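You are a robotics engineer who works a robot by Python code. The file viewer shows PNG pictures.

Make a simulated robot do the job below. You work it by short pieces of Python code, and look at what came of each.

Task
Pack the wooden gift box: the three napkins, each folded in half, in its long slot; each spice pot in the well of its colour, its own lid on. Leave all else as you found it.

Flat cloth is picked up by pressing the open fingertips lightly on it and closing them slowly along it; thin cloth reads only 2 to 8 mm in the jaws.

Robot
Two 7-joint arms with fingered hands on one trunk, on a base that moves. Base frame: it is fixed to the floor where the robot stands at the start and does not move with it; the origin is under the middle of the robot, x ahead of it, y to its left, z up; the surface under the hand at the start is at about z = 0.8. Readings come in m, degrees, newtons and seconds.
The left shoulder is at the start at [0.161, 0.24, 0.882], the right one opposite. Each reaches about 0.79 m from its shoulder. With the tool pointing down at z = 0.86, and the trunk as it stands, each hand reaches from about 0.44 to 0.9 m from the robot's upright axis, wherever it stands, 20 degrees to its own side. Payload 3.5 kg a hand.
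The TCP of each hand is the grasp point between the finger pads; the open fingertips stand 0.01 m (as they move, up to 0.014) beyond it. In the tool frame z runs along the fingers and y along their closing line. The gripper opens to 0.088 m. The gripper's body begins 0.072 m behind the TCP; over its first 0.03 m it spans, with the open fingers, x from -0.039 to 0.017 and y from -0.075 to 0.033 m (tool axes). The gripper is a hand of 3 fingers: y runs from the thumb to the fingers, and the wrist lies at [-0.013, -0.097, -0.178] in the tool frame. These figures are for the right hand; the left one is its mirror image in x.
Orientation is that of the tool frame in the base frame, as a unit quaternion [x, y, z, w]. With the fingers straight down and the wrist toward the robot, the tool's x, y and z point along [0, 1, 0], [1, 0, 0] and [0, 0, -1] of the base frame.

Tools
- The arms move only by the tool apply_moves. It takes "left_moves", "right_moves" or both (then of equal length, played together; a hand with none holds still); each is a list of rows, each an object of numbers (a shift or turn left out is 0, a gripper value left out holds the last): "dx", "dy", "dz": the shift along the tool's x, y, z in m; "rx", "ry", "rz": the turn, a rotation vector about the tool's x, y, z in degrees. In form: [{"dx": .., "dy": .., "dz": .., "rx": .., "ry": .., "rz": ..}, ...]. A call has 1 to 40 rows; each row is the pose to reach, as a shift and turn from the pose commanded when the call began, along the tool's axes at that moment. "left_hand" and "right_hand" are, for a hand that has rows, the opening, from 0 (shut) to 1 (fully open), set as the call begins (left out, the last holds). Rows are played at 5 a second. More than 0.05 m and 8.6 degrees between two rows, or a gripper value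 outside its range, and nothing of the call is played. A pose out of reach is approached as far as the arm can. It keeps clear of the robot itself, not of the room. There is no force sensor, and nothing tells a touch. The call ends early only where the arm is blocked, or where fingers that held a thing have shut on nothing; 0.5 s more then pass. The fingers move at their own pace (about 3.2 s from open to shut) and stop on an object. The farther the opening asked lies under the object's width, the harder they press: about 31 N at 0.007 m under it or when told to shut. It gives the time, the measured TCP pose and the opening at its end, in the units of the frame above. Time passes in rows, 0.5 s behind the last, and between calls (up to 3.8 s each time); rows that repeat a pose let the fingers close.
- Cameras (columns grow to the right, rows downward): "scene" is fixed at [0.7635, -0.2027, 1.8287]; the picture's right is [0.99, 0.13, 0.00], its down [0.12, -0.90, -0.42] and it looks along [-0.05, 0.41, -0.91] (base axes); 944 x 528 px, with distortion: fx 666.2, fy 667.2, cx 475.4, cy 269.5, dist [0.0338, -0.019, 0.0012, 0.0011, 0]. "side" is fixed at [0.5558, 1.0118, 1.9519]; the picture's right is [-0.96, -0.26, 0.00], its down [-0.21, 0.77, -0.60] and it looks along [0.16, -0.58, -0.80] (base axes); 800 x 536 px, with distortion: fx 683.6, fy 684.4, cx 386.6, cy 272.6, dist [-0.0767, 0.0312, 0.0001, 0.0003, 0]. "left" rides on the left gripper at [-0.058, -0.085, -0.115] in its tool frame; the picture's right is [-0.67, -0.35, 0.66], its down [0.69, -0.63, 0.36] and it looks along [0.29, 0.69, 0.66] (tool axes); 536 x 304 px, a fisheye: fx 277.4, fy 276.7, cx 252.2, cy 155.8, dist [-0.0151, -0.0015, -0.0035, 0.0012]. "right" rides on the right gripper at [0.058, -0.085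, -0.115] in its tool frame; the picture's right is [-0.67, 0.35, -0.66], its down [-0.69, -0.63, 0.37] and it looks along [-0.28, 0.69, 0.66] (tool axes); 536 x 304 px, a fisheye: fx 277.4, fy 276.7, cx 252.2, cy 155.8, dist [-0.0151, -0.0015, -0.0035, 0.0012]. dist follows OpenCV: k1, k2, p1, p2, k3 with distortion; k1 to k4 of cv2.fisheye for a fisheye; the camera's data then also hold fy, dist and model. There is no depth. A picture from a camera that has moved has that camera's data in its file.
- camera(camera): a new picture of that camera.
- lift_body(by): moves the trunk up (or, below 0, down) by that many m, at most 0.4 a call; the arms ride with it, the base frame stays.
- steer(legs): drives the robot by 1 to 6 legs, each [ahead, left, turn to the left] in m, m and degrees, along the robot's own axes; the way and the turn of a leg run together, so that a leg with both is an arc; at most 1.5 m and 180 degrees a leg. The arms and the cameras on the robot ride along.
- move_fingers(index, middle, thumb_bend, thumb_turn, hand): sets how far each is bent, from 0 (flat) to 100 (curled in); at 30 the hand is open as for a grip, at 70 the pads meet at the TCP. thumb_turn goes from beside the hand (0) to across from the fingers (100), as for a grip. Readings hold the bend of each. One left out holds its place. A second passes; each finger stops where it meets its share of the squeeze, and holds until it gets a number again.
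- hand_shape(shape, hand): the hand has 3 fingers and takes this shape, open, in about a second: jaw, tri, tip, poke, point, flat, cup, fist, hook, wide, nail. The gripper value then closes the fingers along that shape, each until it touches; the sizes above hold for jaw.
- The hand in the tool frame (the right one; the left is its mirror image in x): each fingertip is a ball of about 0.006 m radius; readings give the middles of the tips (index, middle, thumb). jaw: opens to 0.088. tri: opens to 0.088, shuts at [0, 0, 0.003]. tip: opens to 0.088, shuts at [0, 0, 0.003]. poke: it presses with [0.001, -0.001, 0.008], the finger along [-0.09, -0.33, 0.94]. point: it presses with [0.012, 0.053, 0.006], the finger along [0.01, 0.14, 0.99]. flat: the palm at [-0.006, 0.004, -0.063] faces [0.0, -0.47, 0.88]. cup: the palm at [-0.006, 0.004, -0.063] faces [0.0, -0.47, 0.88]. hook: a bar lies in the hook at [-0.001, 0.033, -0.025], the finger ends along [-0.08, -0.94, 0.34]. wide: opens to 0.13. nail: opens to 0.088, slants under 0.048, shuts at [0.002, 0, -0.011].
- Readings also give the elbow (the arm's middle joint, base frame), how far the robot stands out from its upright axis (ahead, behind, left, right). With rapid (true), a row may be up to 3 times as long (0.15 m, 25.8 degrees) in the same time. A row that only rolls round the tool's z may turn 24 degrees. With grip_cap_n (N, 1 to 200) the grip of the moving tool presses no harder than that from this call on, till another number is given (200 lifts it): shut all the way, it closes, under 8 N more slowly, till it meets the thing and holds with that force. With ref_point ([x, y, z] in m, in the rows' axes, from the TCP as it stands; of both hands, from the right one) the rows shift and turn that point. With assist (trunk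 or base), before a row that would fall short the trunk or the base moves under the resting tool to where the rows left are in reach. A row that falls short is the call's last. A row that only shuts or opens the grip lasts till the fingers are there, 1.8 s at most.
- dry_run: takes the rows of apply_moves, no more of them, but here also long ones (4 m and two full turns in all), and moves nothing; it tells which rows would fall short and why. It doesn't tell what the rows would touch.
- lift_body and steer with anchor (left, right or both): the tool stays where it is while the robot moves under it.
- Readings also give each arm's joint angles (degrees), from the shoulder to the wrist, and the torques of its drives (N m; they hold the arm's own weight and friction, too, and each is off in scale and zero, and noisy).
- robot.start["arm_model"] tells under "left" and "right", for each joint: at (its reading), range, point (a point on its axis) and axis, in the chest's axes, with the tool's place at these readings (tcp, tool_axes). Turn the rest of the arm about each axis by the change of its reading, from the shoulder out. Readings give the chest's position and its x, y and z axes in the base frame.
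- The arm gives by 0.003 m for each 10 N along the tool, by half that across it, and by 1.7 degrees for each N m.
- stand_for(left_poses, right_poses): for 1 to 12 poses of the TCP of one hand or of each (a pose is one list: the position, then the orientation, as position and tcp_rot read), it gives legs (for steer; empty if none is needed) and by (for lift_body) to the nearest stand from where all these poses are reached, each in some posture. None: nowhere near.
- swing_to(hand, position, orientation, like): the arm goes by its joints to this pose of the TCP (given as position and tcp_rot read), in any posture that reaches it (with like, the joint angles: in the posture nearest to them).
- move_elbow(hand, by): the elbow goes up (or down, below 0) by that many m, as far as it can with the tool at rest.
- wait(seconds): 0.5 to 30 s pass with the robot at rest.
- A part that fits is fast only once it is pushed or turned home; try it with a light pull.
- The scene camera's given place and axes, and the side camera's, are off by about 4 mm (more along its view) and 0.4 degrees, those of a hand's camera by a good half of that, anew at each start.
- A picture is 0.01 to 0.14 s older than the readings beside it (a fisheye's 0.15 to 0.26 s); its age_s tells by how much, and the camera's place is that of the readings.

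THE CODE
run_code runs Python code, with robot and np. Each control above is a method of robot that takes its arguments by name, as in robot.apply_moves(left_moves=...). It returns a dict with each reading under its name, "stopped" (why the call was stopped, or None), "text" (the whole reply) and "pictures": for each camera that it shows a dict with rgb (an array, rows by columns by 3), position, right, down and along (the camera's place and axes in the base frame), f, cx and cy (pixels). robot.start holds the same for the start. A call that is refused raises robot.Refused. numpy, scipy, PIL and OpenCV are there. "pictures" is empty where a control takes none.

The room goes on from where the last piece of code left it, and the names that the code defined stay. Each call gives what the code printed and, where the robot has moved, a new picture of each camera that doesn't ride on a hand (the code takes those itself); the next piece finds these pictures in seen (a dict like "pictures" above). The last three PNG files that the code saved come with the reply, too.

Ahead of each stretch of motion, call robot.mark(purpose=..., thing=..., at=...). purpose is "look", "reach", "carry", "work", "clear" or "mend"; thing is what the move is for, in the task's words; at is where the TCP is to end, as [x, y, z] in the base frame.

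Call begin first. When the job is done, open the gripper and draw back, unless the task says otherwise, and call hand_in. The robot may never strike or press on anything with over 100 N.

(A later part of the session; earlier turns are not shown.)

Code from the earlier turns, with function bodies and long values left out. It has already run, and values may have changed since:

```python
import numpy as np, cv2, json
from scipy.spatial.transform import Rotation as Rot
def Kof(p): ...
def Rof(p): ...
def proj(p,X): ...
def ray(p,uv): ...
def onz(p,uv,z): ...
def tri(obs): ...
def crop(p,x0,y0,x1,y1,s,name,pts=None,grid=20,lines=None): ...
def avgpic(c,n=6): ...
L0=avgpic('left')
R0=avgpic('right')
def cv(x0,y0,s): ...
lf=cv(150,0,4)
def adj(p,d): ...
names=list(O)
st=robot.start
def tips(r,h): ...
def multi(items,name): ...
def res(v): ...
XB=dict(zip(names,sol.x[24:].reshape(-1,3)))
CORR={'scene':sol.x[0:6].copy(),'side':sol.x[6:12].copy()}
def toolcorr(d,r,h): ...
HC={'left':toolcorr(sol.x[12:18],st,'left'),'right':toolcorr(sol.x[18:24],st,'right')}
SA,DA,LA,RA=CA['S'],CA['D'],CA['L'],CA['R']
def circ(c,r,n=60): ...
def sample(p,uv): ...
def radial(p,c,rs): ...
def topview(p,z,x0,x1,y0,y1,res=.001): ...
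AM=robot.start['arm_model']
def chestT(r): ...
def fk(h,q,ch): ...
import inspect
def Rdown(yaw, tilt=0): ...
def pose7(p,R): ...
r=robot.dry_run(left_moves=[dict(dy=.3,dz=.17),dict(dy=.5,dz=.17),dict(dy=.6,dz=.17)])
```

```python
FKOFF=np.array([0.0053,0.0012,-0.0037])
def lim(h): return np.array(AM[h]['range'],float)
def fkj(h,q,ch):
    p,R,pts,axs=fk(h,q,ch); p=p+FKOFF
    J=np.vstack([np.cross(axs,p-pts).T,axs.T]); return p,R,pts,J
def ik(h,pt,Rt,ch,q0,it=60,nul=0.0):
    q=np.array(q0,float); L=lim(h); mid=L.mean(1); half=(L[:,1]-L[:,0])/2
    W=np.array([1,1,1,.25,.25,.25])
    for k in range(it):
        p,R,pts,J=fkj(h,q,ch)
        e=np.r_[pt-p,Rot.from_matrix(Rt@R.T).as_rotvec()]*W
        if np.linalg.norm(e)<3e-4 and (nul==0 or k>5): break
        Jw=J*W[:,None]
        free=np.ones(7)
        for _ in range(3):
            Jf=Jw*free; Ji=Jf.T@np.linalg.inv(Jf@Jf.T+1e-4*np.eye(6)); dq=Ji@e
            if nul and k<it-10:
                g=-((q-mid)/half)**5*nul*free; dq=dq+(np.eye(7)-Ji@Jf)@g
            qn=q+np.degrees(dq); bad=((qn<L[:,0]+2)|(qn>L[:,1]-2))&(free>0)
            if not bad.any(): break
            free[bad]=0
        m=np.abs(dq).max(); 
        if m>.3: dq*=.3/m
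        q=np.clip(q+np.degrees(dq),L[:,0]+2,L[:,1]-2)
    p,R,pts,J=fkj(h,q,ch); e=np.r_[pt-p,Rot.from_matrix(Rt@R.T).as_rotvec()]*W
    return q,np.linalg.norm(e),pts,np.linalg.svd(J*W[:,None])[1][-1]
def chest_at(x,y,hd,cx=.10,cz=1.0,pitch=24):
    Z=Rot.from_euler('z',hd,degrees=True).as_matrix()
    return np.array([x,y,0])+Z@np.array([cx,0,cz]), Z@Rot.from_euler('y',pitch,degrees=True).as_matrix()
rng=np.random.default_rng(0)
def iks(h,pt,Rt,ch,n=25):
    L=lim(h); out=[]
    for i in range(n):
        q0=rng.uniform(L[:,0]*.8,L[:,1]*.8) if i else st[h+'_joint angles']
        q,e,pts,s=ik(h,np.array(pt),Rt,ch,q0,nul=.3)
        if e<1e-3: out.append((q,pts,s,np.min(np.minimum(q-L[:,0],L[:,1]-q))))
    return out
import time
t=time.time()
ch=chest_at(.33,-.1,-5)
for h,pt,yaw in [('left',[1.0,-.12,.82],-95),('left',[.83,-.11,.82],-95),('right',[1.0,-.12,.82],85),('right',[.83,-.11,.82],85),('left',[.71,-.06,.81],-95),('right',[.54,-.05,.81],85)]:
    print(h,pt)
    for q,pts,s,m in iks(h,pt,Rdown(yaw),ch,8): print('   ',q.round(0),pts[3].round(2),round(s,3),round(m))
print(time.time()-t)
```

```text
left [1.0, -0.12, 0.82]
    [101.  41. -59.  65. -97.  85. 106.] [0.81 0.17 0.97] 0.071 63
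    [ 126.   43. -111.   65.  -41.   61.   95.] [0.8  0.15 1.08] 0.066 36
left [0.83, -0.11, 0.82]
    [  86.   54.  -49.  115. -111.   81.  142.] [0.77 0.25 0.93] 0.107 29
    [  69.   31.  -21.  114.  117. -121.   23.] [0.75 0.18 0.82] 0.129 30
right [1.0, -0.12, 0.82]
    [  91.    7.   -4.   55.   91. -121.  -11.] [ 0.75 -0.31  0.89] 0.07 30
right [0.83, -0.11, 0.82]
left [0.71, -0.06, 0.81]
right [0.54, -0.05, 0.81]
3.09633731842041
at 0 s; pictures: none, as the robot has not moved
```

```python
def rod(a,th):
    K=np.array([[0,-a[2],a[1]],[a[2],0,-a[0]],[-a[1],a[0],0]])
    return np.eye(3)+np.sin(th)[:,None,None]*K+(1-np.cos(th))[:,None,None]*(K@K)
def fkb(h,Q,ch):
    m=AM[h]; n=len(Q); c,C=ch; R=np.tile(C,(n,1,1)); t=np.tile(c+FKOFF,(n,1)); pts=[];axs=[]
    for i in range(7):
        p=np.array(m['point'][i]); a=np.array(m['axis'][i]); a=a/np.linalg.norm(a)
        pts.append(R@p+t); axs.append(R@a)
        Ri=rod(a,np.radians(Q[:,i]-m['at'][i])); t=t+np.einsum('nij,nj->ni',R,p-Ri@p); R=R@Ri
    P_=R@np.array(m['tcp'])+t; pts=np.stack(pts,1); axs=np.stack(axs,1)
    J=np.concatenate([np.cross(axs,P_[:,None]-pts),axs],2).transpose(0,2,1)
    return P_,R@np.array(m['tool_axes']).T,pts,J
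Wk=np.array([1,1,1,.25,.25,.25])
def ikb(h,pt,Rt,ch,Q,it=60,nul=0.):
    L=lim(h); Q=np.array(Q,float); mid=L.mean(1); half=(L[:,1]-L[:,0])/2
    for k in range(it+1):
        P_,R,pts,J=fkb(h,Q,ch)
        e=np.c_[pt-P_,Rot.from_matrix(Rt@R.transpose(0,2,1)).as_rotvec()]*Wk; J=J*Wk[:,None]
        if k==it: break
        free=np.ones_like(Q)
        for _ in range(2):
            Jf=J*free[:,None,:]; Ji=Jf.transpose(0,2,1)@np.linalg.inv(Jf@Jf.transpose(0,2,1)+2e-4*np.eye(6))
            dq=np.einsum('nij,nj->ni',Ji,e)
            if nul and k<it-4:
                g=-((Q-mid)/half)**5*nul*free; dq+=g-np.einsum('nij,nj->ni',Ji@Jf,g)
            qn=Q+np.degrees(dq); free=free*((qn>=L[:,0]+1.9)&(qn<=L[:,1]-1.9))
        dq*=np.minimum(1,.4/np.maximum(np.abs(dq).max(1),1e-9))[:,None]
        Q=np.clip(Q+np.degrees(dq),L[:,0]+2,L[:,1]-2)
    return Q,np.linalg.norm(e,axis=1),pts,np.linalg.svd(J)[1][:,-1]
def iks(h,pt,Rt,ch,n=200,nul=.3,show=True,ez=.9):
    L=lim(h); Q,e,pts,s=ikb(h,np.array(pt),Rt,ch,rng.uniform(L[:,0],L[:,1],(n,7)),nul=nul)
    m=np.minimum(Q-L[:,0],L[:,1]-Q).min(1); out=[]
    for i in np.argsort(-m):
        if e[i]<1e-3 and pts[i,3,2]>ez and all(np.abs(Q[i]-o[0]).max()>50 for o in out): out.append((Q[i],pts[i,3],s[i],m[i]))
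    if show:
        for o in out: print('    ',o[0].round(0),o[1].round(2),round(o[2],3),round(o[3]))
    return out
t=time.time()
for h,pt,yaw in [('left',[1.0,-.12,.82],-95),('left',[.83,-.11,.82],-95),('right',[1.0,-.12,.82],85),('right',[.83,-.11,.82],85),('left',[.71,-.06,.81],-95),('right',[.54,-.05,.81],85)]:
    print(h,pt); iks(h,pt,Rdown(yaw),ch)
print(time.time()-t)
ch0=chestT(st)
print('start');iks('left',st['left_position'],Rdown(0),ch0);print();iks('right',st['right_position'],Rdown(0),ch0)
```

```text
left [1.0, -0.12, 0.82]
     [107.  44. -73.  65. -83.  77. 106.] [0.81 0.17 1.  ] 0.068 63
     [  89.   29.  -27.   64.  114. -109.  -13.] [0.8  0.13 0.9 ] 0.086 50
     [ 127.  -16.  114.   65.  -14. -126.  -65.] [ 0.74 -0.08  1.01] 0.086 7
     [127. -16. 113.  65.  77. 127.  25.] [ 0.74 -0.08  1.01] 0.081 7
     [ 138.   34. -141.   64. -150.  -59.  -74.] [0.79 0.1  1.12] 0.066 6
left [0.83, -0.11, 0.82]
     [ 80.  50. -42. 115. 115. -89.  11.] [0.77 0.24 0.9 ] 0.117 29
     [  82.   51.  -44.  115. -116.   87.  140.] [0.77 0.25 0.91] 0.113 29
     [ 135.   61. -113.  115.  -59.   33.  137.] [0.77 0.23 1.12] 0.066 29
     [ 155.   48. -141.  115. -161.  -23.  -84.] [0.74 0.16 1.2 ] 0.093 3
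right [1.0, -0.12, 0.82]
     [115.  33. -84.  56. -72.  70. 109.] [ 0.77 -0.39  1.02] 0.058 54
     [ 97.  22. -36.  55. 112. -99. -16.] [ 0.77 -0.36  0.93] 0.071 45
     [ 99. -14.  44.  55. 128. 138.  53.] [ 0.73 -0.22  0.9 ] 0.061 9
     [ 138.   24. -140.   55. -149.  -59.  -67.] [ 0.76 -0.32  1.1 ] 0.057 7
     [134. -16. 128.  56.  78. 108.  43.] [ 0.72 -0.17  1.03] 0.07 7
     [ 124.  -20.  103.   56.   -7. -121.  -55.] [ 0.72 -0.17  0.99] 0.073 3
right [0.83, -0.11, 0.82]
     [ 86.  39. -47. 109. 109. -89.  17.] [ 0.74 -0.46  0.9 ] 0.114 35
     [ 140.   48. -116.  109.  -50.   26.  140.] [ 0.73 -0.43  1.14] 0.067 30
     [  88.   40.  -49.  109. -121.   87.  145.] [ 0.74 -0.46  0.91] 0.111 27
     [ 158.   33. -142.  108. -137.  -24.  -96.] [ 0.7  -0.35  1.21] 0.075 5
left [0.71, -0.06, 0.81]
     [-40. 143.  64. 137. 116. -28.  -6.] [0.7  0.29 1.12] 0.045 4
     [-33. 145.  56. 137. -70.  23. 157.] [0.69 0.27 1.14] 0.042 2
right [0.54, -0.05, 0.81]
3.1696105003356934
start
     [  80.  127.   -1.  112.  156. -113.   73.] [0.16 0.49 1.04] 0.047 8
     [   8.  112.   82.  108.  159. -138.   95.] [0.22 0.51 1.  ] 0.083 5
     [ 165.   -1.   75.  116.  -53. -140.  -32.] [0.36 0.08 1.1 ] 0.136 5
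     [165.  -1.  75. 116.  19. 140.  41.] [0.36 0.08 1.1 ] 0.141 5
     [ 116.  107.  -23.  114. -128.  143.  169.] [0.24 0.51 1.  ] 0.029 3
     [ -55.  113.  145.  110. -134.  142.  168.] [0.23 0.51 1.  ] 0.037 2
     [ 134.  109.  -42.  115.  162. -140.   98.] [0.23 0.51 1.  ] 0.046 2

     [ 162.   57.  -75.   99.  145. -127.  122.] [ 0.38 -0.32  1.12] 0.112 8
     [ 165.   58.  -79.   99. -120.  122. -146.] [ 0.37 -0.32  1.13] 0.108 5
at 0 s; pictures: none, as the robot has not moved
```

```python
for x in [1.12,1.14,1.16,1.18,1.2]:
    r=robot.stand_for(left_poses=[pose7([x,.3,.86],Rdown(0))],right_poses=[pose7([x,-.15,.86],Rdown(0))]); print('both',x,r['text'].replace('\n',' '))
for z in [.95,1.05,1.15,1.25]:
  for x in [1.05,1.1,1.15,1.2]:
    r=robot.stand_for(left_poses=[pose7([x,.3,z],Rdown(0))],right_poses=[pose7([x,-.15,z],Rdown(0))]); print('both',z,x,r['text'].replace('\n',' '))
for x in [.75,.8,.82,.84,.86]:
    r=robot.dry_run(left_moves=[dict(dy=x-.436,dz=.17,dx=-.1)]); print(x,r['text'][:200])
```

```text
both 1.12 legs: [[0.375, 0.075, 0.0]] by: 0.1
both 1.14 legs: [[0.375, 0.075, 0.0]] by: 0.1
both 1.16 legs: None by: None
both 1.18 legs: None by: None
both 1.2 legs: None by: None
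both 0.95 1.05 legs: [[0.375, 0.075, 0.0]] by: 0.1
both 0.95 1.1 legs: [[0.375, 0.075, 0.0]] by: 0.1
both 0.95 1.15 legs: None by: None
both 0.95 1.2 legs: None by: None
both 1.05 1.05 legs: [[0.375, 0.075, 0.0]] by: 0.1
both 1.05 1.1 legs: None by: None
both 1.05 1.15 legs: None by: None
both 1.05 1.2 legs: None by: None
both 1.15 1.05 legs: None by: None
both 1.15 1.1 legs: None by: None
both 1.15 1.15 legs: None by: None
both 1.15 1.2 legs: None by: None
both 1.25 1.05 legs: None by: None
both 1.25 1.1 legs: None by: None
both 1.25 1.15 legs: None by: None
both 1.25 1.2 legs: None by: None
0.75 left hand would fall short: row 1 (row 1: joint 2 at its end (1 is at the shoulder); short by 0.041 m and 0.0 degrees; another posture of the arm reaches the last pose; with assist the robot looks for
0.8 left hand would fall short: row 1 (row 1: joint 2 at its end (1 is at the shoulder); short by 0.094 m and 0.0 degrees; another posture of the arm reaches the last pose; with assist the robot looks for
0.82 left hand would fall short: row 1 (row 1: joint 2 at its end (1 is at the shoulder); short by 0.116 m and 0.0 degrees; another posture of the arm reaches the last pose; with assist the robot looks for
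0.84 left hand would fall short: row 1 (row 1: joint 2 at its end (1 is at the shoulder); short by 0.136 m and 0.0 degrees; another posture of the arm reaches the last pose; with assist the robot looks for
0.86 left hand would fall short: row 1 (row 1: joint 2 at its end (1 is at the shoulder); short by 0.157 m and 0.0 degrees; no clear posture reaches the last pose from here; it does with the base 0.1 m ahe
at 0 s; pictures: scene, side
```

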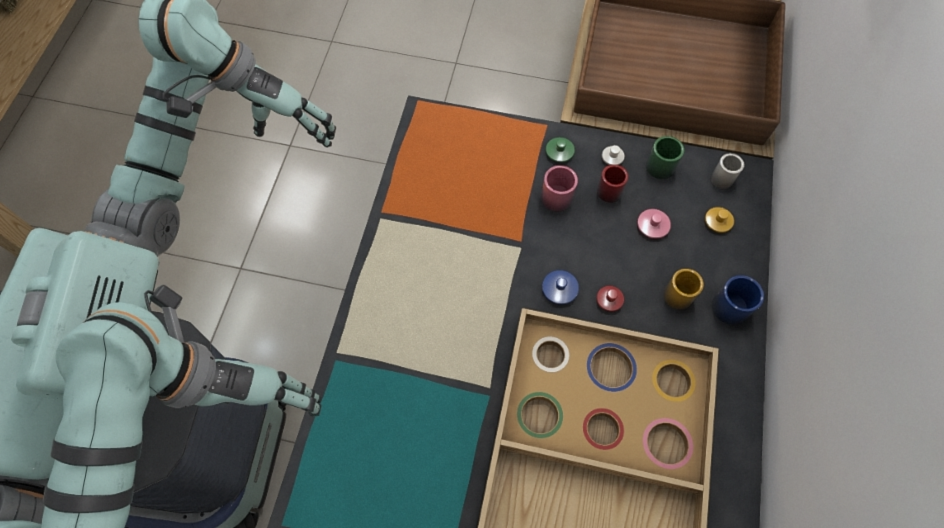

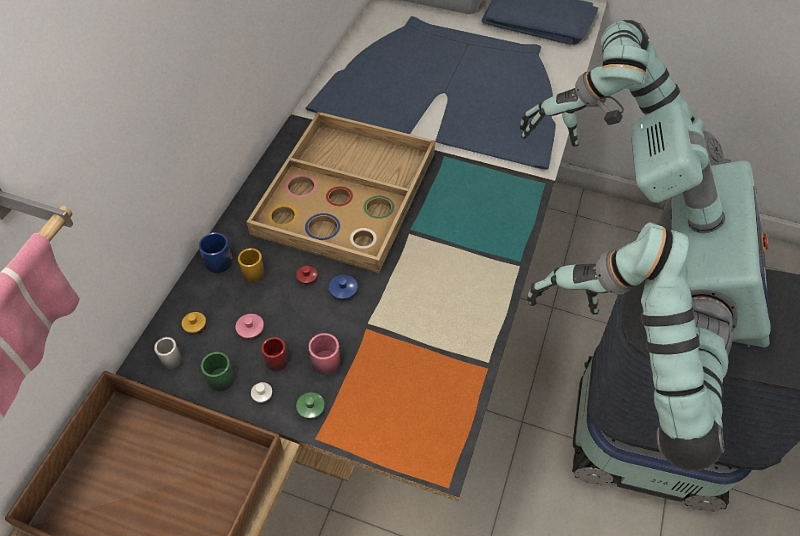

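```python
robot.mark(purpose='reach',thing='teal napkin',at=[0.62,-0.06,0.81])
r=robot.lift_body(by=0.1); print(r['text']); cur=r
```

```text
clock: 1.8
left_position: [0.4377, 0.3332, 1.1307]
left_tcp_rot: [0.707, 0.707, -0.001, -0.002]
left_opening: 0.0878
left_shape: jaw
left_bend: [30.0, 30.0, 30.0, 97.0]
left_fingertips: [[-0.0052, 0.0487, 0.0015], [0.0088, 0.0504, 0.003], [-0.0003, -0.0495, 0.0001]]
left_joint angles: [39.5, 119.9, 20.0, 109.7, 143.7, -102.9, 69.2]
left_joint torques: [3.31, 8.07, 4.36, -3.17, 0.07, 0.17, -0.05]
left_elbow: [0.133, 0.495, 1.1759]
right_position: [0.5114, -0.0441, 1.1446]
right_tcp_rot: [0.708, 0.706, -0.004, -0.001]
right_opening: 0.0878
right_shape: jaw
right_bend: [30.0, 30.0, 30.0, 97.0]
right_fingertips: [[0.0045, 0.0491, 0.0027], [-0.0092, 0.05, 0.0033], [0.0003, -0.0501, 0.0013]]
right_joint angles: [150.3, 55.4, -85.9, 95.2, -114.5, 107.4, -142.5]
right_joint torques: [10.08, 4.19, 6.7, -3.33, -0.39, -0.42, -0.07]
right_elbow: [0.315, -0.32, 1.258]
trunk travel left (down, up): [-0.115, 0.34]
robot x, y, heading: [-0.0007, -0.0007, 0.3]
stands out: [0.58, 0.24, 0.57, 0.38]
chest position: [0.0645, 0.0012, 1.0263]
chest axes: [[0.9531, -0.0004, -0.3027], [0.0, 1.0, -0.0011], [0.3027, 0.0011, 0.9531]]
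at 2 s; pictures: scene, side
```

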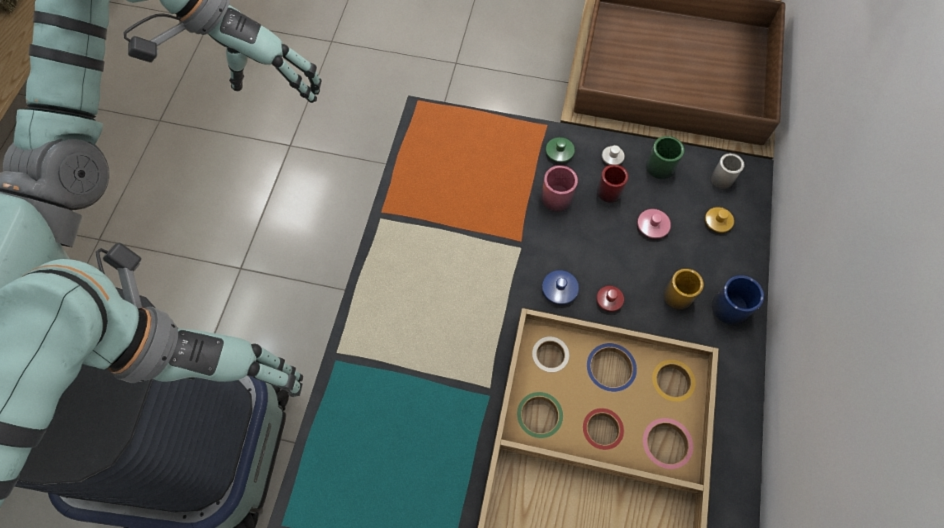

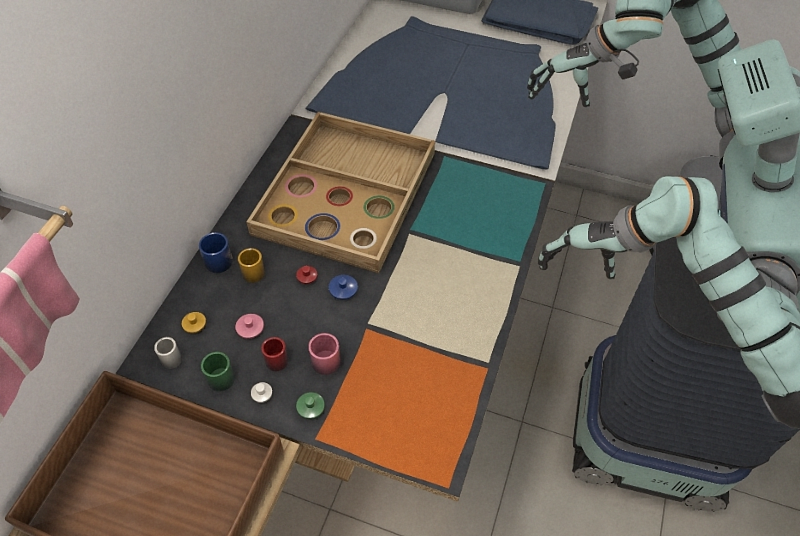

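```python
LOG=[]
def pic(c,n=3,tag=''):
    p=avgpic(c,n)
    if c in CORR: q=adj(p,CORR[c])
    else:
        R=Rot.from_quat(cur[c+'_tcp_rot']).as_matrix(); d=HC[c]; q=adj(p,np.r_[R@d[:3],R@d[3:]])
        LOG.append(dict(cam=c,raw=p,tag=tag,r={k:v for k,v in cur.items() if k!='pictures'}))
    return q
LOG.append(dict(cam='left',raw=L0,tag='start',r={k:v for k,v in st.items() if k!='pictures'}))
LOG.append(dict(cam='right',raw=R0,tag='start',r={k:v for k,v in st.items() if k!='pictures'}))
S1=pic('scene');D1=pic('side');L1=pic('left',tag='lift');R1=pic('right',tag='lift')
def gam(p,g=.55):
    q=dict(p); q['rgb']=(255*(p['rgb']/255.)**g).astype(np.uint8); return q
crop(gam(S1),0,200,340,528,3,'a.png')
crop(gam(D1),560,100,800,536,3,'b.png')
for h in ['left','right']:
    print(fkb(h,np.array([cur[h+'_joint angles']]),chestT(cur))[0],cur[h+'_position'])
```

```text
[[0.43754154 0.33321484 1.13002281]] [0.4377, 0.3332, 1.1307]
[[ 0.51150221 -0.04410413  1.14330858]] [0.5114, -0.0441, 1.1446]
at 2 s; pictures: a.png, b.png
```

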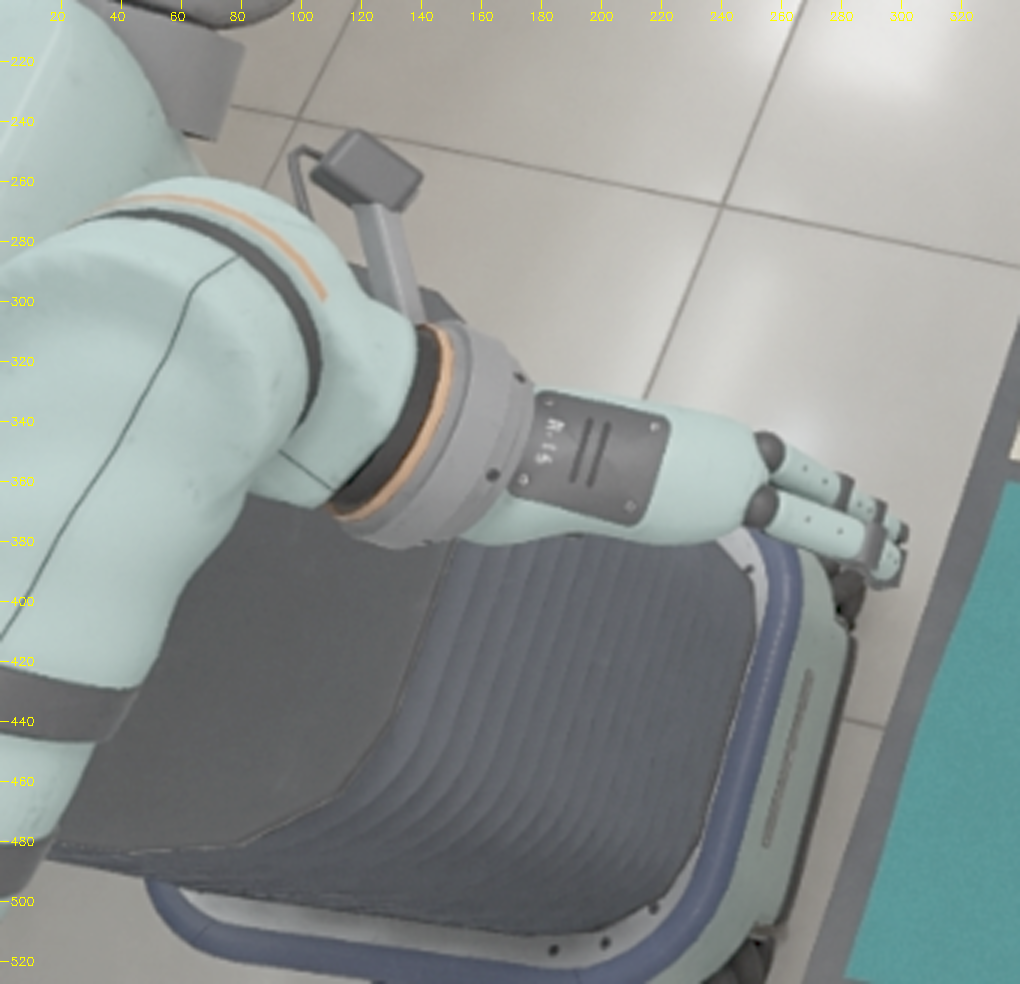

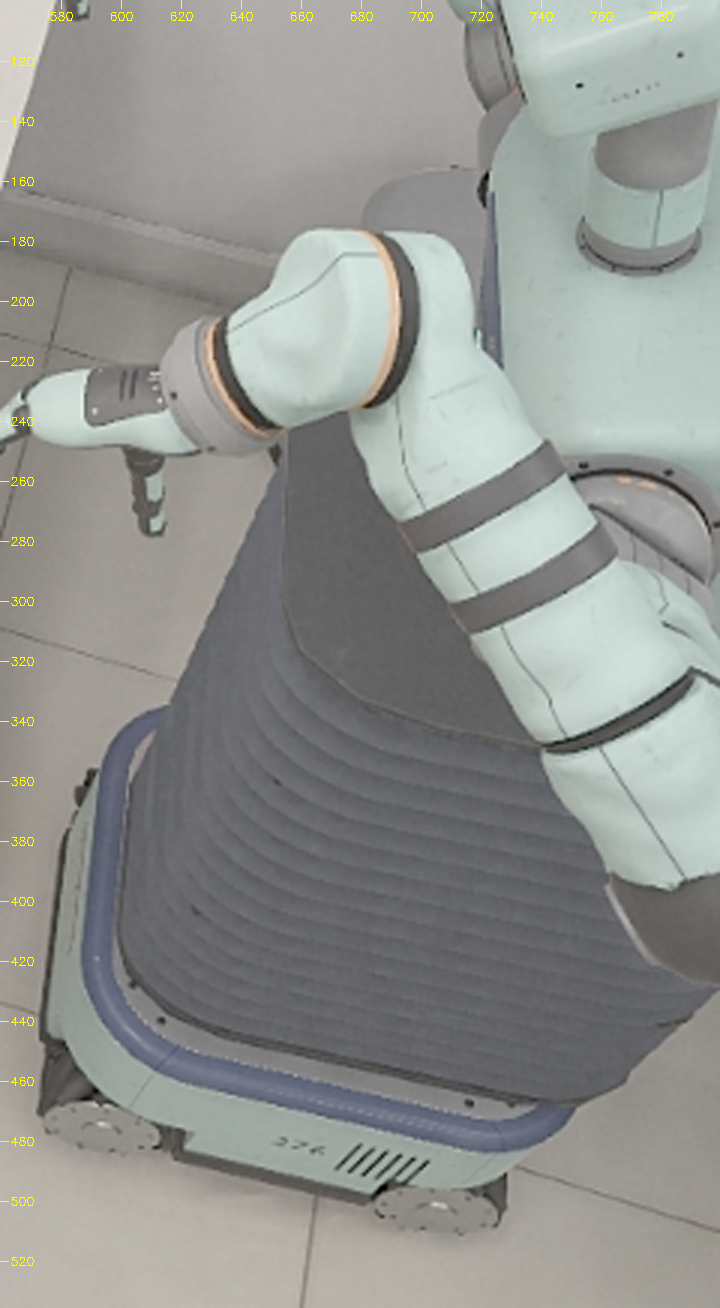

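```python
for z in [.5,.6,.65,.7,.75,.8]:
    print(z,onz(SA,[(150,383),(132,436),(112,465),(80,481)],z)[:,:2].round(3).tolist(),onz(DA,[(655,245),(654,295),(660,317),(680,334),(705,343)],z)[:,:2].round(3).tolist())
CH=dict(cx=.065,cz=1.0263,pitch=17.6)
TH=-4.7
ex=np.array([np.cos(np.radians(TH)),np.sin(np.radians(TH)),0]); ey=np.array([-ex[1],ex[0],0]); ez=np.array([0,0,1.])
SLOT=np.array([0.919,-0.1195,0.807])
for (x,y,hd) in [(.33,-.08,-5),(.33,-.1,-20)]:
    ch=chest_at(x,y,hd,**CH); print('STAND',x,y,hd)
    for h,s,yaw in [('left',.08,-95),('right',-.08,85)]:
        for dy,z in [(-.055,.825),(.09,.97)]:
            print(h,dy,z); iks(h,SLOT*[1,1,0]+s*ex+dy*ey+z*ez,Rdown(yaw),ch)
```

```text
0.5 [[0.074, 0.063], [0.075, -0.042], [0.056, -0.099], [0.007, -0.135]] [[0.142, -0.327], [0.139, -0.152], [0.121, -0.086], [0.069, -0.047], [0.007, -0.036]]
0.6 [[0.127, 0.043], [0.127, -0.054], [0.11, -0.107], [0.064, -0.14]] [[0.17, -0.234], [0.167, -0.072], [0.151, -0.01], [0.103, 0.026], [0.044, 0.036]]
0.65 [[0.153, 0.033], [0.153, -0.06], [0.137, -0.111], [0.093, -0.142]] [[0.184, -0.188], [0.181, -0.032], [0.166, 0.028], [0.119, 0.063], [0.063, 0.072]]
0.7 [[0.179, 0.023], [0.179, -0.066], [0.163, -0.115], [0.122, -0.145]] [[0.198, -0.142], [0.196, 0.008], [0.18, 0.066], [0.136, 0.099], [0.082, 0.108]]
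0.75 [[0.205, 0.014], [0.205, -0.072], [0.19, -0.118], [0.15, -0.147]] [[0.212, -0.096], [0.21, 0.048], [0.195, 0.103], [0.153, 0.136], [0.101, 0.145]]
0.8 [[0.231, 0.004], [0.232, -0.078], [0.217, -0.122], [0.179, -0.15]] [[0.227, -0.05], [0.224, 0.089], [0.21, 0.141], [0.169, 0.172], [0.12, 0.181]]
STAND 0.33 -0.08 -5
left -0.055 0.825
     [108.  18. -87.  29. -66.  78.  91.] [0.77 0.06 1.03] 0.025 27
     [ 97.  11. -29.  28. 106. -96. -33.] [0.76 0.05 0.98] 0.028 26
     [  97.   -2.   27.   28.   57. -111.  -36.] [0.75 0.02 0.97] 0.026 21
     [ 107.   -9.   81.   28.    7. -109.  -49.] [ 0.74 -0.01  1.  ] 0.028 14
     [111. -10.  96.  29. 104. 107.  59.] [ 0.74 -0.02  1.01] 0.026 13
     [ 119.   14. -136.   28. -149.  -74.  -60.] [0.76 0.04 1.06] 0.025 11
left 0.09 0.97
     [116.  43. -83.  44. -73.  97.  86.] [0.77 0.18 1.11] 0.044 42
     [ 100.   31.  -23.   43.  127. -126.  -13.] [0.78 0.15 1.03] 0.054 37
     [ 127.    3.  113.   43.  -12. -138.  -48.] [0.75 0.02 1.1 ] 0.054 26
     [127.   3. 113.  43.  64. 138.  27.] [0.75 0.02 1.1 ] 0.048 26
     [ 133.   38. -133.   43. -150.  -89.  -56.] [0.75 0.14 1.16] 0.042 14
     [101.  12.  29.  43. 134. 162.  38.] [0.77 0.08 1.01] 0.039 2
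right -0.055 0.825
     [ 71.  44. -39. 103. 115. -93.   2.] [ 0.67 -0.48  0.91] 0.114 41
     [  78.   50.  -50.  104. -110.   81.  131.] [ 0.68 -0.5   0.95] 0.103 40
     [ 118.   58. -106.  104.  -59.   39.  126.] [ 0.68 -0.48  1.12] 0.072 40
     [ 144.   41. -145.  103. -146.  -31.  -96.] [ 0.68 -0.38  1.21] 0.084 2
right 0.09 0.97
     [100.  25. -43.  84. 120. -99.  18.] [ 0.74 -0.35  1.01] 0.103 44
     [133.  39. -96.  85. -57.  55. 136.] [ 0.7  -0.36  1.18] 0.079 36
     [ 159.   25. -137.   84. -146.  -49.  -60.] [ 0.64 -0.28  1.26] 0.081 10
     [ 88.  -8.  -1.  83. 153. 161.  81.] [ 0.7  -0.22  0.92] 0.115 3
STAND 0.33 -0.1 -20
left -0.055 0.825
     [101.  57. -85.  71. -69.  63. 111.] [0.83 0.13 1.05] 0.07 61
     [  73.   38.  -22.   70.  111. -105.  -11.] [0.81 0.09 0.91] 0.092 53
     [ 116.   -9.  113.   71.  -13. -124.  -68.] [ 0.74 -0.15  1.03] 0.094 14
     [115.  -9. 112.  71.  80. 124.  25.] [ 0.74 -0.15  1.02] 0.09 14
     [ 130.   45. -145.   70. -152.  -51.  -77.] [0.81 0.05 1.15] 0.071 2
left 0.09 0.97
     [101.  76. -67.  71. -81.  96.  96.] [0.79 0.22 1.09] 0.073 68
     [ 135.   15.  124.   71.  -36. -136.  -71.] [ 0.77 -0.07  1.16] 0.088 23
     [135.  15. 124.  71.  42. 135.   7.] [ 0.77 -0.06  1.16] 0.094 23
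     [  83.   64.  -27.   70.  144. -118.   -8.] [0.81 0.19 1.02] 0.081 20
right -0.055 0.825
     [114.  31. -92.  83. -66.  53. 120.] [ 0.65 -0.47  1.07] 0.075 52
     [ 90.  24. -57.  83. 117. -84. -10.] [ 0.64 -0.47  0.95] 0.094 47
     [ 143.   17. -137.   82. -140.  -43.  -88.] [ 0.64 -0.36  1.18] 0.076 10
right 0.09 0.97
     [134.  10. -89.  55. -55.  68. 120.] [ 0.65 -0.33  1.15] 0.057 33
     [112.  -1. -42.  55. 118. -98.   1.] [ 0.67 -0.32  1.04] 0.069 22
     [ 154.    3. -128.   55. -143.  -64.  -51.] [ 0.61 -0.27  1.2 ] 0.056 16
at 2 s; pictures: none, as the robot has not moved
```

```python
def best(h,pt,Rt,ch,branch,ezmin=.97,n=120):
    L=lim(h); Q0=rng.uniform(L[:,0],L[:,1],(n,7))
    Q0[:,:4]=np.array([100,50,-60,70])+rng.normal(0,25,(n,4)); Q0[:,4:]=(np.array([-80,80,120]) if branch>0 else np.array([125,-100,10]))+rng.normal(0,25,(n,3))
    Q,e,pts,s=ikb(h,np.array(pt),Rt,ch,np.clip(Q0,L[:,0]+3,L[:,1]-3),it=25,nul=.1)
    m=np.minimum(Q-L[:,0],L[:,1]-Q).min(1); ok=(e<1e-3)&(pts[:,3,2]>ezmin)&(Q[:,5]*branch>0)&(Q[:,2]<30)&(Q[:,4]*branch<0)
    if not ok.any(): return None
    i=np.argmax(np.where(ok,m,-1)); return Q[i],pts[i,3],s[i],m[i]
ch=chest_at(.32,.15,-25,**CH)
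for n in ['pot_white','pot_blue','lid_yellow','pot_pink','lid_green','w_white','w_green','w_pink']:
    for z in [.84,.95]:
        pt=np.r_[XB[n][:2],z]; s=f'{n:11s}{z} '
        for b in [1,-1]:
            for yaw in [0,-30,-60,-90]:
                o=best('left',pt,Rdown(yaw),ch,b,n=40); s+=('  -- ' if o is None else f'{o[3]:4.0f} ')
            s+=' | '
        print(s)
print('table edge', onz(LA,[lf(820,838),lf(1140,562)],.80), )
```

```text
pot_white  0.84   10   44   --   --  |   61   42   --   --  | 
pot_white  0.95   14   37   --   --  |   57   36   --   --  | 
pot_blue   0.84   37    9   48   --  |   69   67   47   --  | 
pot_blue   0.95   22   20   42   --  |   70   62   42   --  | 
lid_yellow 0.84   --   32   37   --  |   64   58   36   --  | 
lid_yellow 0.95    4   36   29   --  |   65   58   28   --  | 
pot_pink   0.84   --    3    8   16  |   --    3    8   10  | 
pot_pink   0.95   --   --    3   12  |   --   --    3    2  | 
lid_green  0.84   --   --   --   15  |   --   --   --    3  | 
lid_green  0.95   --   --   --    9  |   --   --   --   --  | 
w_white    0.84    9   --   --   23  |    9    7   13   23  | 
w_white    0.95   12   --   --   27  |   12   11   17   27  | 
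w_green    0.84   23   --   --   13  |   20   18   20   30  | 
w_green    0.95   20   --   --   22  |   26   21   24   33  | 
w_pink     0.84   22   --   14   56  |   62   61   68   46  | 
w_pink     0.95   24   --   22   52  |   59   64   64   51  | 
table edge [[0.50005345 0.33071221 0.8       ]
 [0.4914722  0.18716591 0.8       ]]
at 2 s; pictures: none, as the robot has not moved
```

```python
def best(h,pt,Rt,ch,branch,ezmin=.97,n=40,it=20):
    L=lim(h); Q0=np.zeros((n,7))
    Q0[:,:4]=np.array([90,55,-50,75])+rng.normal(0,22,(n,4)); Q0[:,4:]=(np.array([-80,70,120]) if branch>0 else np.array([125,-95,10]))+rng.normal(0,20,(n,3))
    Q,e,pts,s=ikb(h,np.array(pt),Rt,ch,np.clip(Q0,L[:,0]+3,L[:,1]-3),it=it,nul=0)
    m=np.minimum(Q-L[:,0],L[:,1]-Q).min(1); ok=(e<1e-3)&(pts[:,3,2]>ezmin)&(Q[:,5]*branch>0)&(Q[:,2]<45)&(Q[:,4]*branch<0)
    if not ok.any(): return None
    i=np.argmax(np.where(ok,m,-1)); return Q[i],pts[i,3],s[i],m[i]
HS=.085
RL=Rdown(TH-90); RR=Rdown(TH+90)
def slotpt(a,s,z): return SLOT*[1,1,0]+a*ex+s*ey+z*ez
NAP={'teal':(XB['t_nl']+XB['t_fr'])/2,'cream':(XB['c_nl']+XB['c_nr']+XB['c_fl']+XB['c_fr'])/4,'orange':(XB['o_nl']+XB['o_nr']+XB['o_fl']+XB['o_fr'])/4}
print(NAP)
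def score(ch,poses):
    out=[]
    for h,b,pt,R in poses:
        o=best(h,pt,R,ch,b); out.append(0 if o is None else round(o[3]))
    return out
ps=[(h,b,slotpt(a,s,z),R) for h,b,a,R in [('left',-1,HS,RL),('right',1,-HS,RR)] for s,z in [(.12,.96),(-.045,.82),(-.06,.92)]]
for x in [.29,.33]:
  for hd in [-5,-12,-20]:
    for y in [-.16,-.1,-.04]:
        print(x,y,hd,score(chest_at(x,y,hd,**CH),ps))
```

```text
{'teal': array([ 0.6224309 , -0.0604971 ,  0.80124243]), 'cream': array([0.64378133, 0.20078125, 0.80128353]), 'orange': array([0.66596041, 0.46137966, 0.80120867])}
0.29 -0.16 -5 [0, 0, 0, 36, 41, 44]
0.29 -0.1 -5 [0, 0, 0, 42, 46, 49]
0.29 -0.04 -5 [0, 0, 0, 44, 49, 50]
0.29 -0.16 -12 [28, 39, 35, 16, 44, 48]
0.29 -0.1 -12 [30, 24, 0, 35, 52, 52]
0.29 -0.04 -12 [25, 0, 0, 46, 56, 58]
0.29 -0.16 -20 [21, 32, 43, 0, 38, 44]
0.29 -0.1 -20 [27, 37, 46, 0, 47, 52]
0.29 -0.04 -20 [34, 37, 31, 30, 56, 59]
0.33 -0.16 -5 [27, 39, 42, 34, 35, 38]
0.33 -0.1 -5 [34, 32, 25, 34, 35, 40]
0.33 -0.04 -5 [36, 0, 0, 37, 38, 40]
0.33 -0.16 -12 [22, 35, 44, 29, 36, 42]
0.33 -0.1 -12 [29, 40, 49, 39, 45, 46]
0.33 -0.04 -12 [35, 39, 33, 40, 47, 48]
0.33 -0.16 -20 [16, 35, 36, 8, 44, 45]
0.33 -0.1 -20 [23, 39, 42, 27, 48, 50]
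0.33 -0.04 -20 [29, 43, 52, 39, 54, 56]
at 2 s; pictures: none, as the robot has not moved
```

```python
def nappt(n,a,s,z): return NAP[n]*[1,1,0]+a*ex+s*ey+z*ez
ps=[(h,b,nappt('teal',a,s,z),R) for h,b,a,R in [('left',-1,HS,RL),('right',1,-HS,RR)] for s,z in [(0,.805),(0,.97)]]
for x in [.04,.08,.12]:
    for y in [-.06,-.02,.02]:
        print(x,y,score(chest_at(x,y,-20,**CH),ps))
from scipy.spatial.transform import Slerp
def pose(h,r=None):
    r=r or cur; return np.array(r[h+'_position']),Rot.from_quat(r[h+'_tcp_rot']).as_matrix()
def leg_to(x,y,hd):
    x0,y0,h0=cur['robot x, y, heading']; a=np.radians(h0); th=np.radians(hd-h0)
    d=np.array([[np.cos(a),np.sin(a)],[-np.sin(a),np.cos(a)]])@np.array([x-x0,y-y0])
    V=np.eye(2) if abs(th)<1e-4 else np.array([[np.sin(th),-(1-np.cos(th))],[1-np.cos(th),np.sin(th)]])/th
    v=np.linalg.solve(V,d); return [float(v[0]),float(v[1]),float(hd-h0)]
def brief(r,hs=('left','right')):
    print('t',r['clock'],'stopped',r['stopped'],'base',r['robot x, y, heading'],'chest',r['chest position'])
    for h in hs:
        p,R=pose(h,r); print(' ',h,p,'yaw',round(np.degrees(np.arctan2(R[1,1],R[0,1])),1),'z',R[:,2].round(3),'open',r[h+'_opening'],'bend',r[h+'_bend'],'q',r[h+'_joint angles'],'elb',r[h+'_elbow'])
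def drive(x,y,hd,**k):
    global cur
    cur=robot.steer(legs=[leg_to(x,y,hd)],**k); CMD.clear(); brief(cur); return cur
CMD={}
def rows_from(h,poses):
    p0,R0=CMD.get(h) or pose(h); rows=[]
    for p,R in poses:
        d=R0.T@(np.asarray(p)-p0); rv=np.degrees(Rot.from_matrix(R0.T@R).as_rotvec())
        rows.append(dict(zip(['dx','dy','dz','rx','ry','rz'],[float(round(v,5)) for v in np.r_[d,rv]])))
    return rows
def dense(start,wps,blend=.03,m=400):
    # waypoints -> dense rounded path; returns positions, rotations, arc parameter
    Ps=np.array([start[0]]+[w[0] for w in wps],float); Rs=Rot.from_matrix([start[1]]+[w[1] for w in wps])
    seg=np.maximum(np.maximum(np.linalg.norm(np.diff(Ps,axis=0),axis=1),(Rs[:-1].inv()*Rs[1:]).magnitude()*.33),1e-6)
    S=np.r_[0,np.cumsum(seg)]; u=np.linspace(0,S[-1],m)
    Pd=np.stack([np.interp(u,S,Ps[:,i]) for i in range(3)],1)
    for k in range(1,len(Ps)-1):
        b=min(blend if len(wps[k-1])<3 else wps[k-1][2],seg[k-1]/2,seg[k]/2)
        if b<=0: continue
        A=Ps[k]+(Ps[k-1]-Ps[k])*b/seg[k-1]; B=Ps[k]+(Ps[k+1]-Ps[k])*b/seg[k]
        i=np.abs(u-S[k])<b; t=((u[i]-S[k]+b)/(2*b))[:,None]; Pd[i]=(1-t)**2*A+2*t*(1-t)*Ps[k]+t**2*B
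    return u,Pd,Slerp(S,Rs)
def timing(L,v,v0,v1,acc=.012):
    # steps (m a row) with ramps
    s=[0.]; 
    while s[-1]<L-1e-9:
        a=min(v,np.sqrt(v0**2+2*acc*s[-1]),np.sqrt(v1**2+1.0*acc*max(L-s[-1]-v1,0))); s.append(s[-1]+a)
    s=np.array(s); return s[1:]/s[-1]
def plan(paths,v=.04,v0=.012,v1=.008,blend=.03,acc=.012):
    D={h:dense(CMD.get(h) or pose(h),w,blend) for h,w in paths.items()}
    fr=timing(max(d[0][-1] for d in D.values()),v,v0,v1,acc); out={}
    for h,(u,Pd,sl) in D.items():
        uu=np.clip(fr*u[-1],0,u[-1]); Pp=np.stack([np.interp(uu,u,Pd[:,i]) for i in range(3)],1)
        out[h]=list(zip(Pp,sl(np.minimum(uu,sl.times[-1])).as_matrix()))
    return out
def play(pl,grip={},dry=False,quiet=False,**k):
    global cur
    a={h+'_moves':rows_from(h,ps) for h,ps in pl.items()}
    if dry:
        r=robot.dry_run(**a); print(len(next(iter(pl.values()))),'rows;',r['text']); return r
    for h,g in grip.items(): a[h+'_hand']=float(g)
    cur=robot.apply_moves(**a,**k)
    for h,ps in pl.items():
        if cur['stopped']: CMD.pop(h,None)
        else: CMD[h]=(np.array(ps[-1][0]),np.array(ps[-1][1]))
    if cur['stopped'] or not quiet: brief(cur,list(pl))
    return cur
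def hold(hs,n=1): return {h:[CMD.get(h) or pose(h)]*n for h in hs}
print(leg_to(.07,-.02,-20))
```

```text
0.04 -0.06 [33, 31, 43, 45]
0.04 -0.02 [37, 37, 45, 47]
0.04 0.02 [39, 40, 52, 50]
0.08 -0.06 [37, 29, 40, 38]
0.08 -0.02 [40, 34, 40, 42]
0.08 0.02 [41, 38, 39, 44]
0.12 -0.06 [42, 28, 30, 33]
0.12 -0.02 [44, 32, 31, 37]
0.12 0.02 [46, 37, 37, 40]
[0.07334245865757762, -0.0069572264392623075, -20.3]
at 2 s; pictures: none, as the robot has not moved
```

```python
robot.mark(purpose='reach',thing='teal napkin',at=[float(v) for v in nappt('teal',0,0,.81)])
drive(.10,0.0,-20)
ch=chestT(cur)
oR=best('right',nappt('teal',-HS,0,.93),RR,ch,1,n=200,ezmin=1.02); oL=best('left',nappt('teal',HS,0,.93),RL,ch,-1,n=200,ezmin=1.02)
for h,o in [('right',oR),('left',oL)]:
    print(h,o)
    q0=np.array(cur[h+'_joint angles']); Q=q0+np.linspace(0,1,11)[:,None]*(o[0]-q0)
    P_,R,pts,J=fkb(h,Q,ch)
    print(np.c_[P_,R[:,:,2],pts[:,3],pts[:,5]].round(2))
play(plan({'left':[(nappt('teal',HS,0,.93),RL)]}),dry=True)
play(plan({'right':[(nappt('teal',-HS,0,.93),RR)]}),dry=True)
```

```text
t 3.9 stopped None base [0.0959, -0.0003, -20.6] chest [0.1612, -0.0209, 1.0265]
  left [0.6257 0.1597 1.1329] yaw -20.4 z [ 0.002  0.001 -1.   ] open 0.0878 bend [30.0, 30.0, 30.0, 97.0] q [39.8, 119.8, 20.1, 109.7, 143.8, -103.2, 69.5] elb [0.399, 0.418, 1.176]
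  right [ 0.5624 -0.2187  1.1475] yaw -20.6 z [-0.002 -0.001 -1.   ] open 0.0878 bend [30.0, 30.0, 30.0, 97.0] q [150.6, 55.5, -85.8, 95.3, -114.5, 107.6, -142.5] elb [0.283, -0.409, 1.26]
right (array([131.68034831,  40.16452249, -95.38545598,  99.70968843,
       -54.37963867,  49.43596181, 129.4657311 ]), array([ 0.38052194, -0.37972183,  1.17188253]), np.float64(0.08405847833361745), np.float64(38.319651687212115))
[[ 0.56 -0.22  1.15  0.   -0.   -1.    0.29 -0.41  1.26  0.47 -0.19  1.32]
 [ 0.58 -0.19  1.12  0.06  0.28 -0.96  0.3  -0.4   1.25  0.48 -0.19  1.3 ]
 [ 0.59 -0.16  1.11  0.17  0.5  -0.85  0.31 -0.4   1.24  0.49 -0.19  1.28]
 [ 0.6  -0.14  1.09  0.33  0.63 -0.71  0.32 -0.4   1.24  0.5  -0.18  1.26]
 [ 0.61 -0.13  1.07  0.51  0.64 -0.58  0.33 -0.4   1.23  0.51 -0.18  1.24]
 [ 0.61 -0.12  1.04  0.66  0.54 -0.52  0.34 -0.39  1.22  0.52 -0.17  1.22]
 [ 0.61 -0.12  1.02  0.75  0.37 -0.55  0.35 -0.39  1.21  0.53 -0.17  1.2 ]
 [ 0.6  -0.11  0.99  0.73  0.17 -0.66  0.36 -0.39  1.2   0.53 -0.16  1.17]
 [ 0.58 -0.09  0.97  0.59  0.02 -0.81  0.36 -0.39  1.19  0.54 -0.16  1.15]
 [ 0.56 -0.08  0.94  0.33 -0.05 -0.94  0.37 -0.38  1.18  0.54 -0.16  1.13]
 [ 0.54 -0.05  0.93  0.   -0.   -1.    0.38 -0.38  1.17  0.54 -0.15  1.11]]
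left (array([ 87.9331756 ,  61.27657197, -46.1735547 ,  89.00770251,
       130.86965797, -89.65942383,  -1.389371  ]), array([0.59219733, 0.26566829, 1.02021044]), np.float64(0.09747304637461182), np.float64(33.13034202913528))
[[ 0.63  0.16  1.13  0.01  0.   -1.    0.4   0.42  1.17  0.54  0.21  1.31]
 [ 0.65  0.17  1.12 -0.02 -0.05 -1.    0.42  0.43  1.15  0.57  0.23  1.29]
 [ 0.66  0.17  1.1  -0.05 -0.08 -1.    0.44  0.43  1.12  0.6   0.25  1.27]
 [ 0.68  0.17  1.08 -0.08 -0.11 -0.99  0.46  0.43  1.1   0.63  0.25  1.25]
 [ 0.7   0.15  1.05 -0.1  -0.12 -0.99  0.48  0.42  1.07  0.65  0.25  1.22]
 [ 0.71  0.13  1.03 -0.11 -0.12 -0.99  0.5   0.4   1.06  0.68  0.23  1.2 ]
 [ 0.72  0.09  1.01 -0.12 -0.11 -0.99  0.52  0.38  1.04  0.7   0.2   1.18]
 [ 0.72  0.06  0.98 -0.11 -0.09 -0.99  0.54  0.36  1.03  0.72  0.17  1.15]
 [ 0.72  0.02  0.96 -0.09 -0.07 -0.99  0.56  0.33  1.02  0.73  0.13  1.14]
 [ 0.72 -0.02  0.95 -0.06 -0.03 -1.    0.58  0.3   1.02  0.73  0.08  1.12]
 [ 0.71 -0.07  0.93  0.   -0.   -1.    0.59  0.27  1.02  0.73  0.03  1.11]]
15 rows; left hand would fall short: row 13, 14, 15 (row 13: joint 1, 2 at its end (1 is at the shoulder); short by 0.012 m and 3.0 degrees; another posture of the arm reaches the last pose; with assist the robot looks for a place from which the rows are in reach)
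left fingertips at the last pose, as now bent (base frame): [[0.697, -0.116, 0.929], [0.71, -0.119, 0.928], [0.71, -0.018, 0.93]]
19 rows; right hand would fall short: row 11, 12, 13, 14, 15, 16, 17, 18, 19 (row 11: joint 7 at its end (1 is at the shoulder); short by 0.008 m and 3.0 degrees; another posture of the arm reaches the last pose; with assist the robot looks for a place from which the rows are in reach)
right fingertips at the last pose, as now bent (base frame): [[0.535, -0.005, 0.929], [0.549, -0.005, 0.928], [0.532, -0.104, 0.93]]
at 4 s; pictures: scene, side
```

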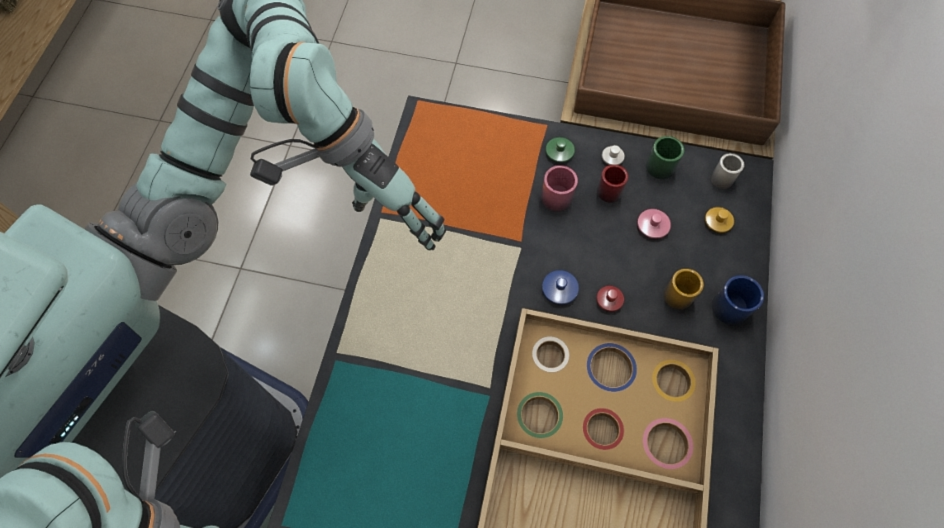

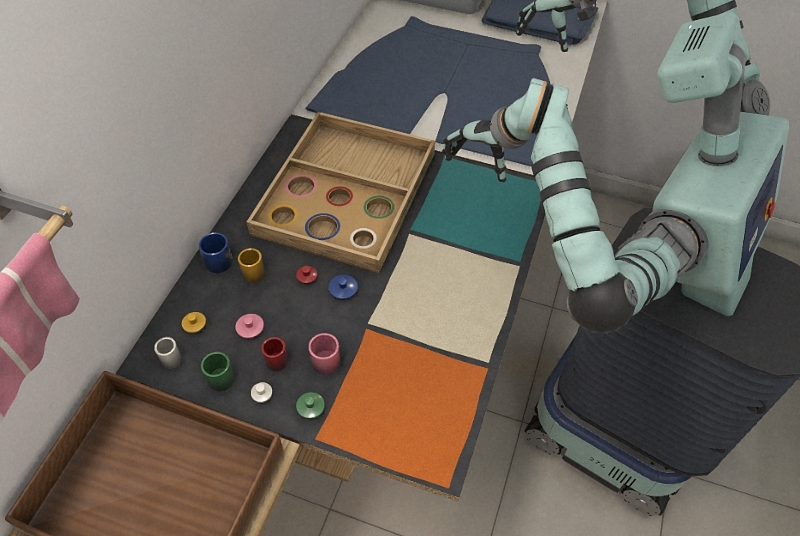

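```python
pic('left',tag='t0');pic('right',tag='t0')
def swing(h,p,R,like):
    global cur
    cur=robot.swing_to(hand=h,position=[float(v) for v in p],orientation=[float(v) for v in Rot.from_matrix(R).as_quat()],like=[float(v) for v in like])
    CMD[h]=(np.array(p),R); brief(cur,[h])
robot.mark(purpose='reach',thing='teal napkin',at=[float(v) for v in nappt('teal',-HS,0,.81)])
swing('right',nappt('teal',-HS,0,.93),RR,oR[0])
robot.mark(purpose='reach',thing='teal napkin',at=[float(v) for v in nappt('teal',HS,0,.81)])
swing('left',nappt('teal',HS,0,.93),RL,oL[0])
print(nappt('teal',-HS,0,.93),nappt('teal',HS,0,.93)); print(cur['text'])
L2=pic('left',tag='t1');R2=pic('right',tag='t1')
def ov(p,name,s=2,lines=None,pts=None): crop(p,0,0,p['rgb'].shape[1],p['rgb'].shape[0],s,name,pts=pts,lines=lines,grid=40)
KP=np.array([XB[n] for n in names])
ov(L2,'a.png',pts=proj(L2,KP)); ov(R2,'b.png',pts=proj(R2,KP))
```

```text
t 8.6 stopped None base [0.0958, -0.0003, -20.6] chest [0.1617, -0.0207, 1.0259]
  right [ 0.5379 -0.0532  0.9296] yaw 85.1 z [-0.004 -0.002 -1.   ] open 0.0878 bend [30.0, 30.0, 30.0, 97.0] q [132.1, 39.8, -95.8, 99.6, -54.2, 48.9, 129.9] elb [0.377, -0.379, 1.176]
t 11.0 stopped None base [0.0958, -0.0003, -20.6] chest [0.1622, -0.0215, 1.0269]
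  left [ 0.7071 -0.0679  0.93  ] yaw -94.7 z [-0.006  0.    -1.   ] open 0.0878 bend [30.0, 30.0, 30.0, 97.0] q [87.5, 61.5, -45.7, 89.3, 130.8, -89.8, -1.3] elb [0.587, 0.266, 1.024]
[ 0.53771672 -0.05353232  0.93      ] [ 0.70714507 -0.06746187  0.93      ]
clock: 11.0
left_position: [0.7071, -0.0679, 0.93]
left_tcp_rot: [0.999, -0.041, -0.003, 0.0]
left_opening: 0.0878
left_shape: jaw
left_bend: [30.0, 30.0, 30.0, 97.0]
left_fingertips: [[-0.0052, 0.0487, 0.0015], [0.0088, 0.0504, 0.003], [-0.0003, -0.0495, 0.0001]]
left_joint angles: [87.5, 61.5, -45.7, 89.3, 130.8, -89.8, -1.3]
left_joint torques: [13.41, 5.52, 6.14, 0.58, 0.37, 0.32, 0.02]
left_elbow: [0.587, 0.266, 1.024]
right_position: [0.5376, -0.0539, 0.9299]
right_tcp_rot: [0.043, 0.999, -0.001, -0.002]
right_opening: 0.0878
right_shape: jaw
right_bend: [30.0, 30.0, 30.0, 97.0]
right_fingertips: [[0.0045, 0.0491, 0.0027], [-0.0092, 0.05, 0.0033], [0.0003, -0.0501, 0.0013]]
right_joint angles: [132.1, 39.8, -95.8, 99.8, -54.2, 48.7, 130.0]
right_joint torques: [11.93, 6.62, 7.6, -2.5, 0.2, -0.37, -0.07]
right_elbow: [0.376, -0.379, 1.178]
trunk travel left (down, up): [-0.115, 0.34]
robot x, y, heading: [0.0958, -0.0003, -20.6]
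stands out: [0.63, 0.26, 0.49, 0.32]
chest position: [0.1622, -0.0215, 1.0269]
chest axes: [[0.893, -0.3335, -0.3023], [0.3496, 0.9369, -0.0008], [0.2835, -0.105, 0.9532]]
at 11 s; pictures: scene, side, a.png, b.png
```

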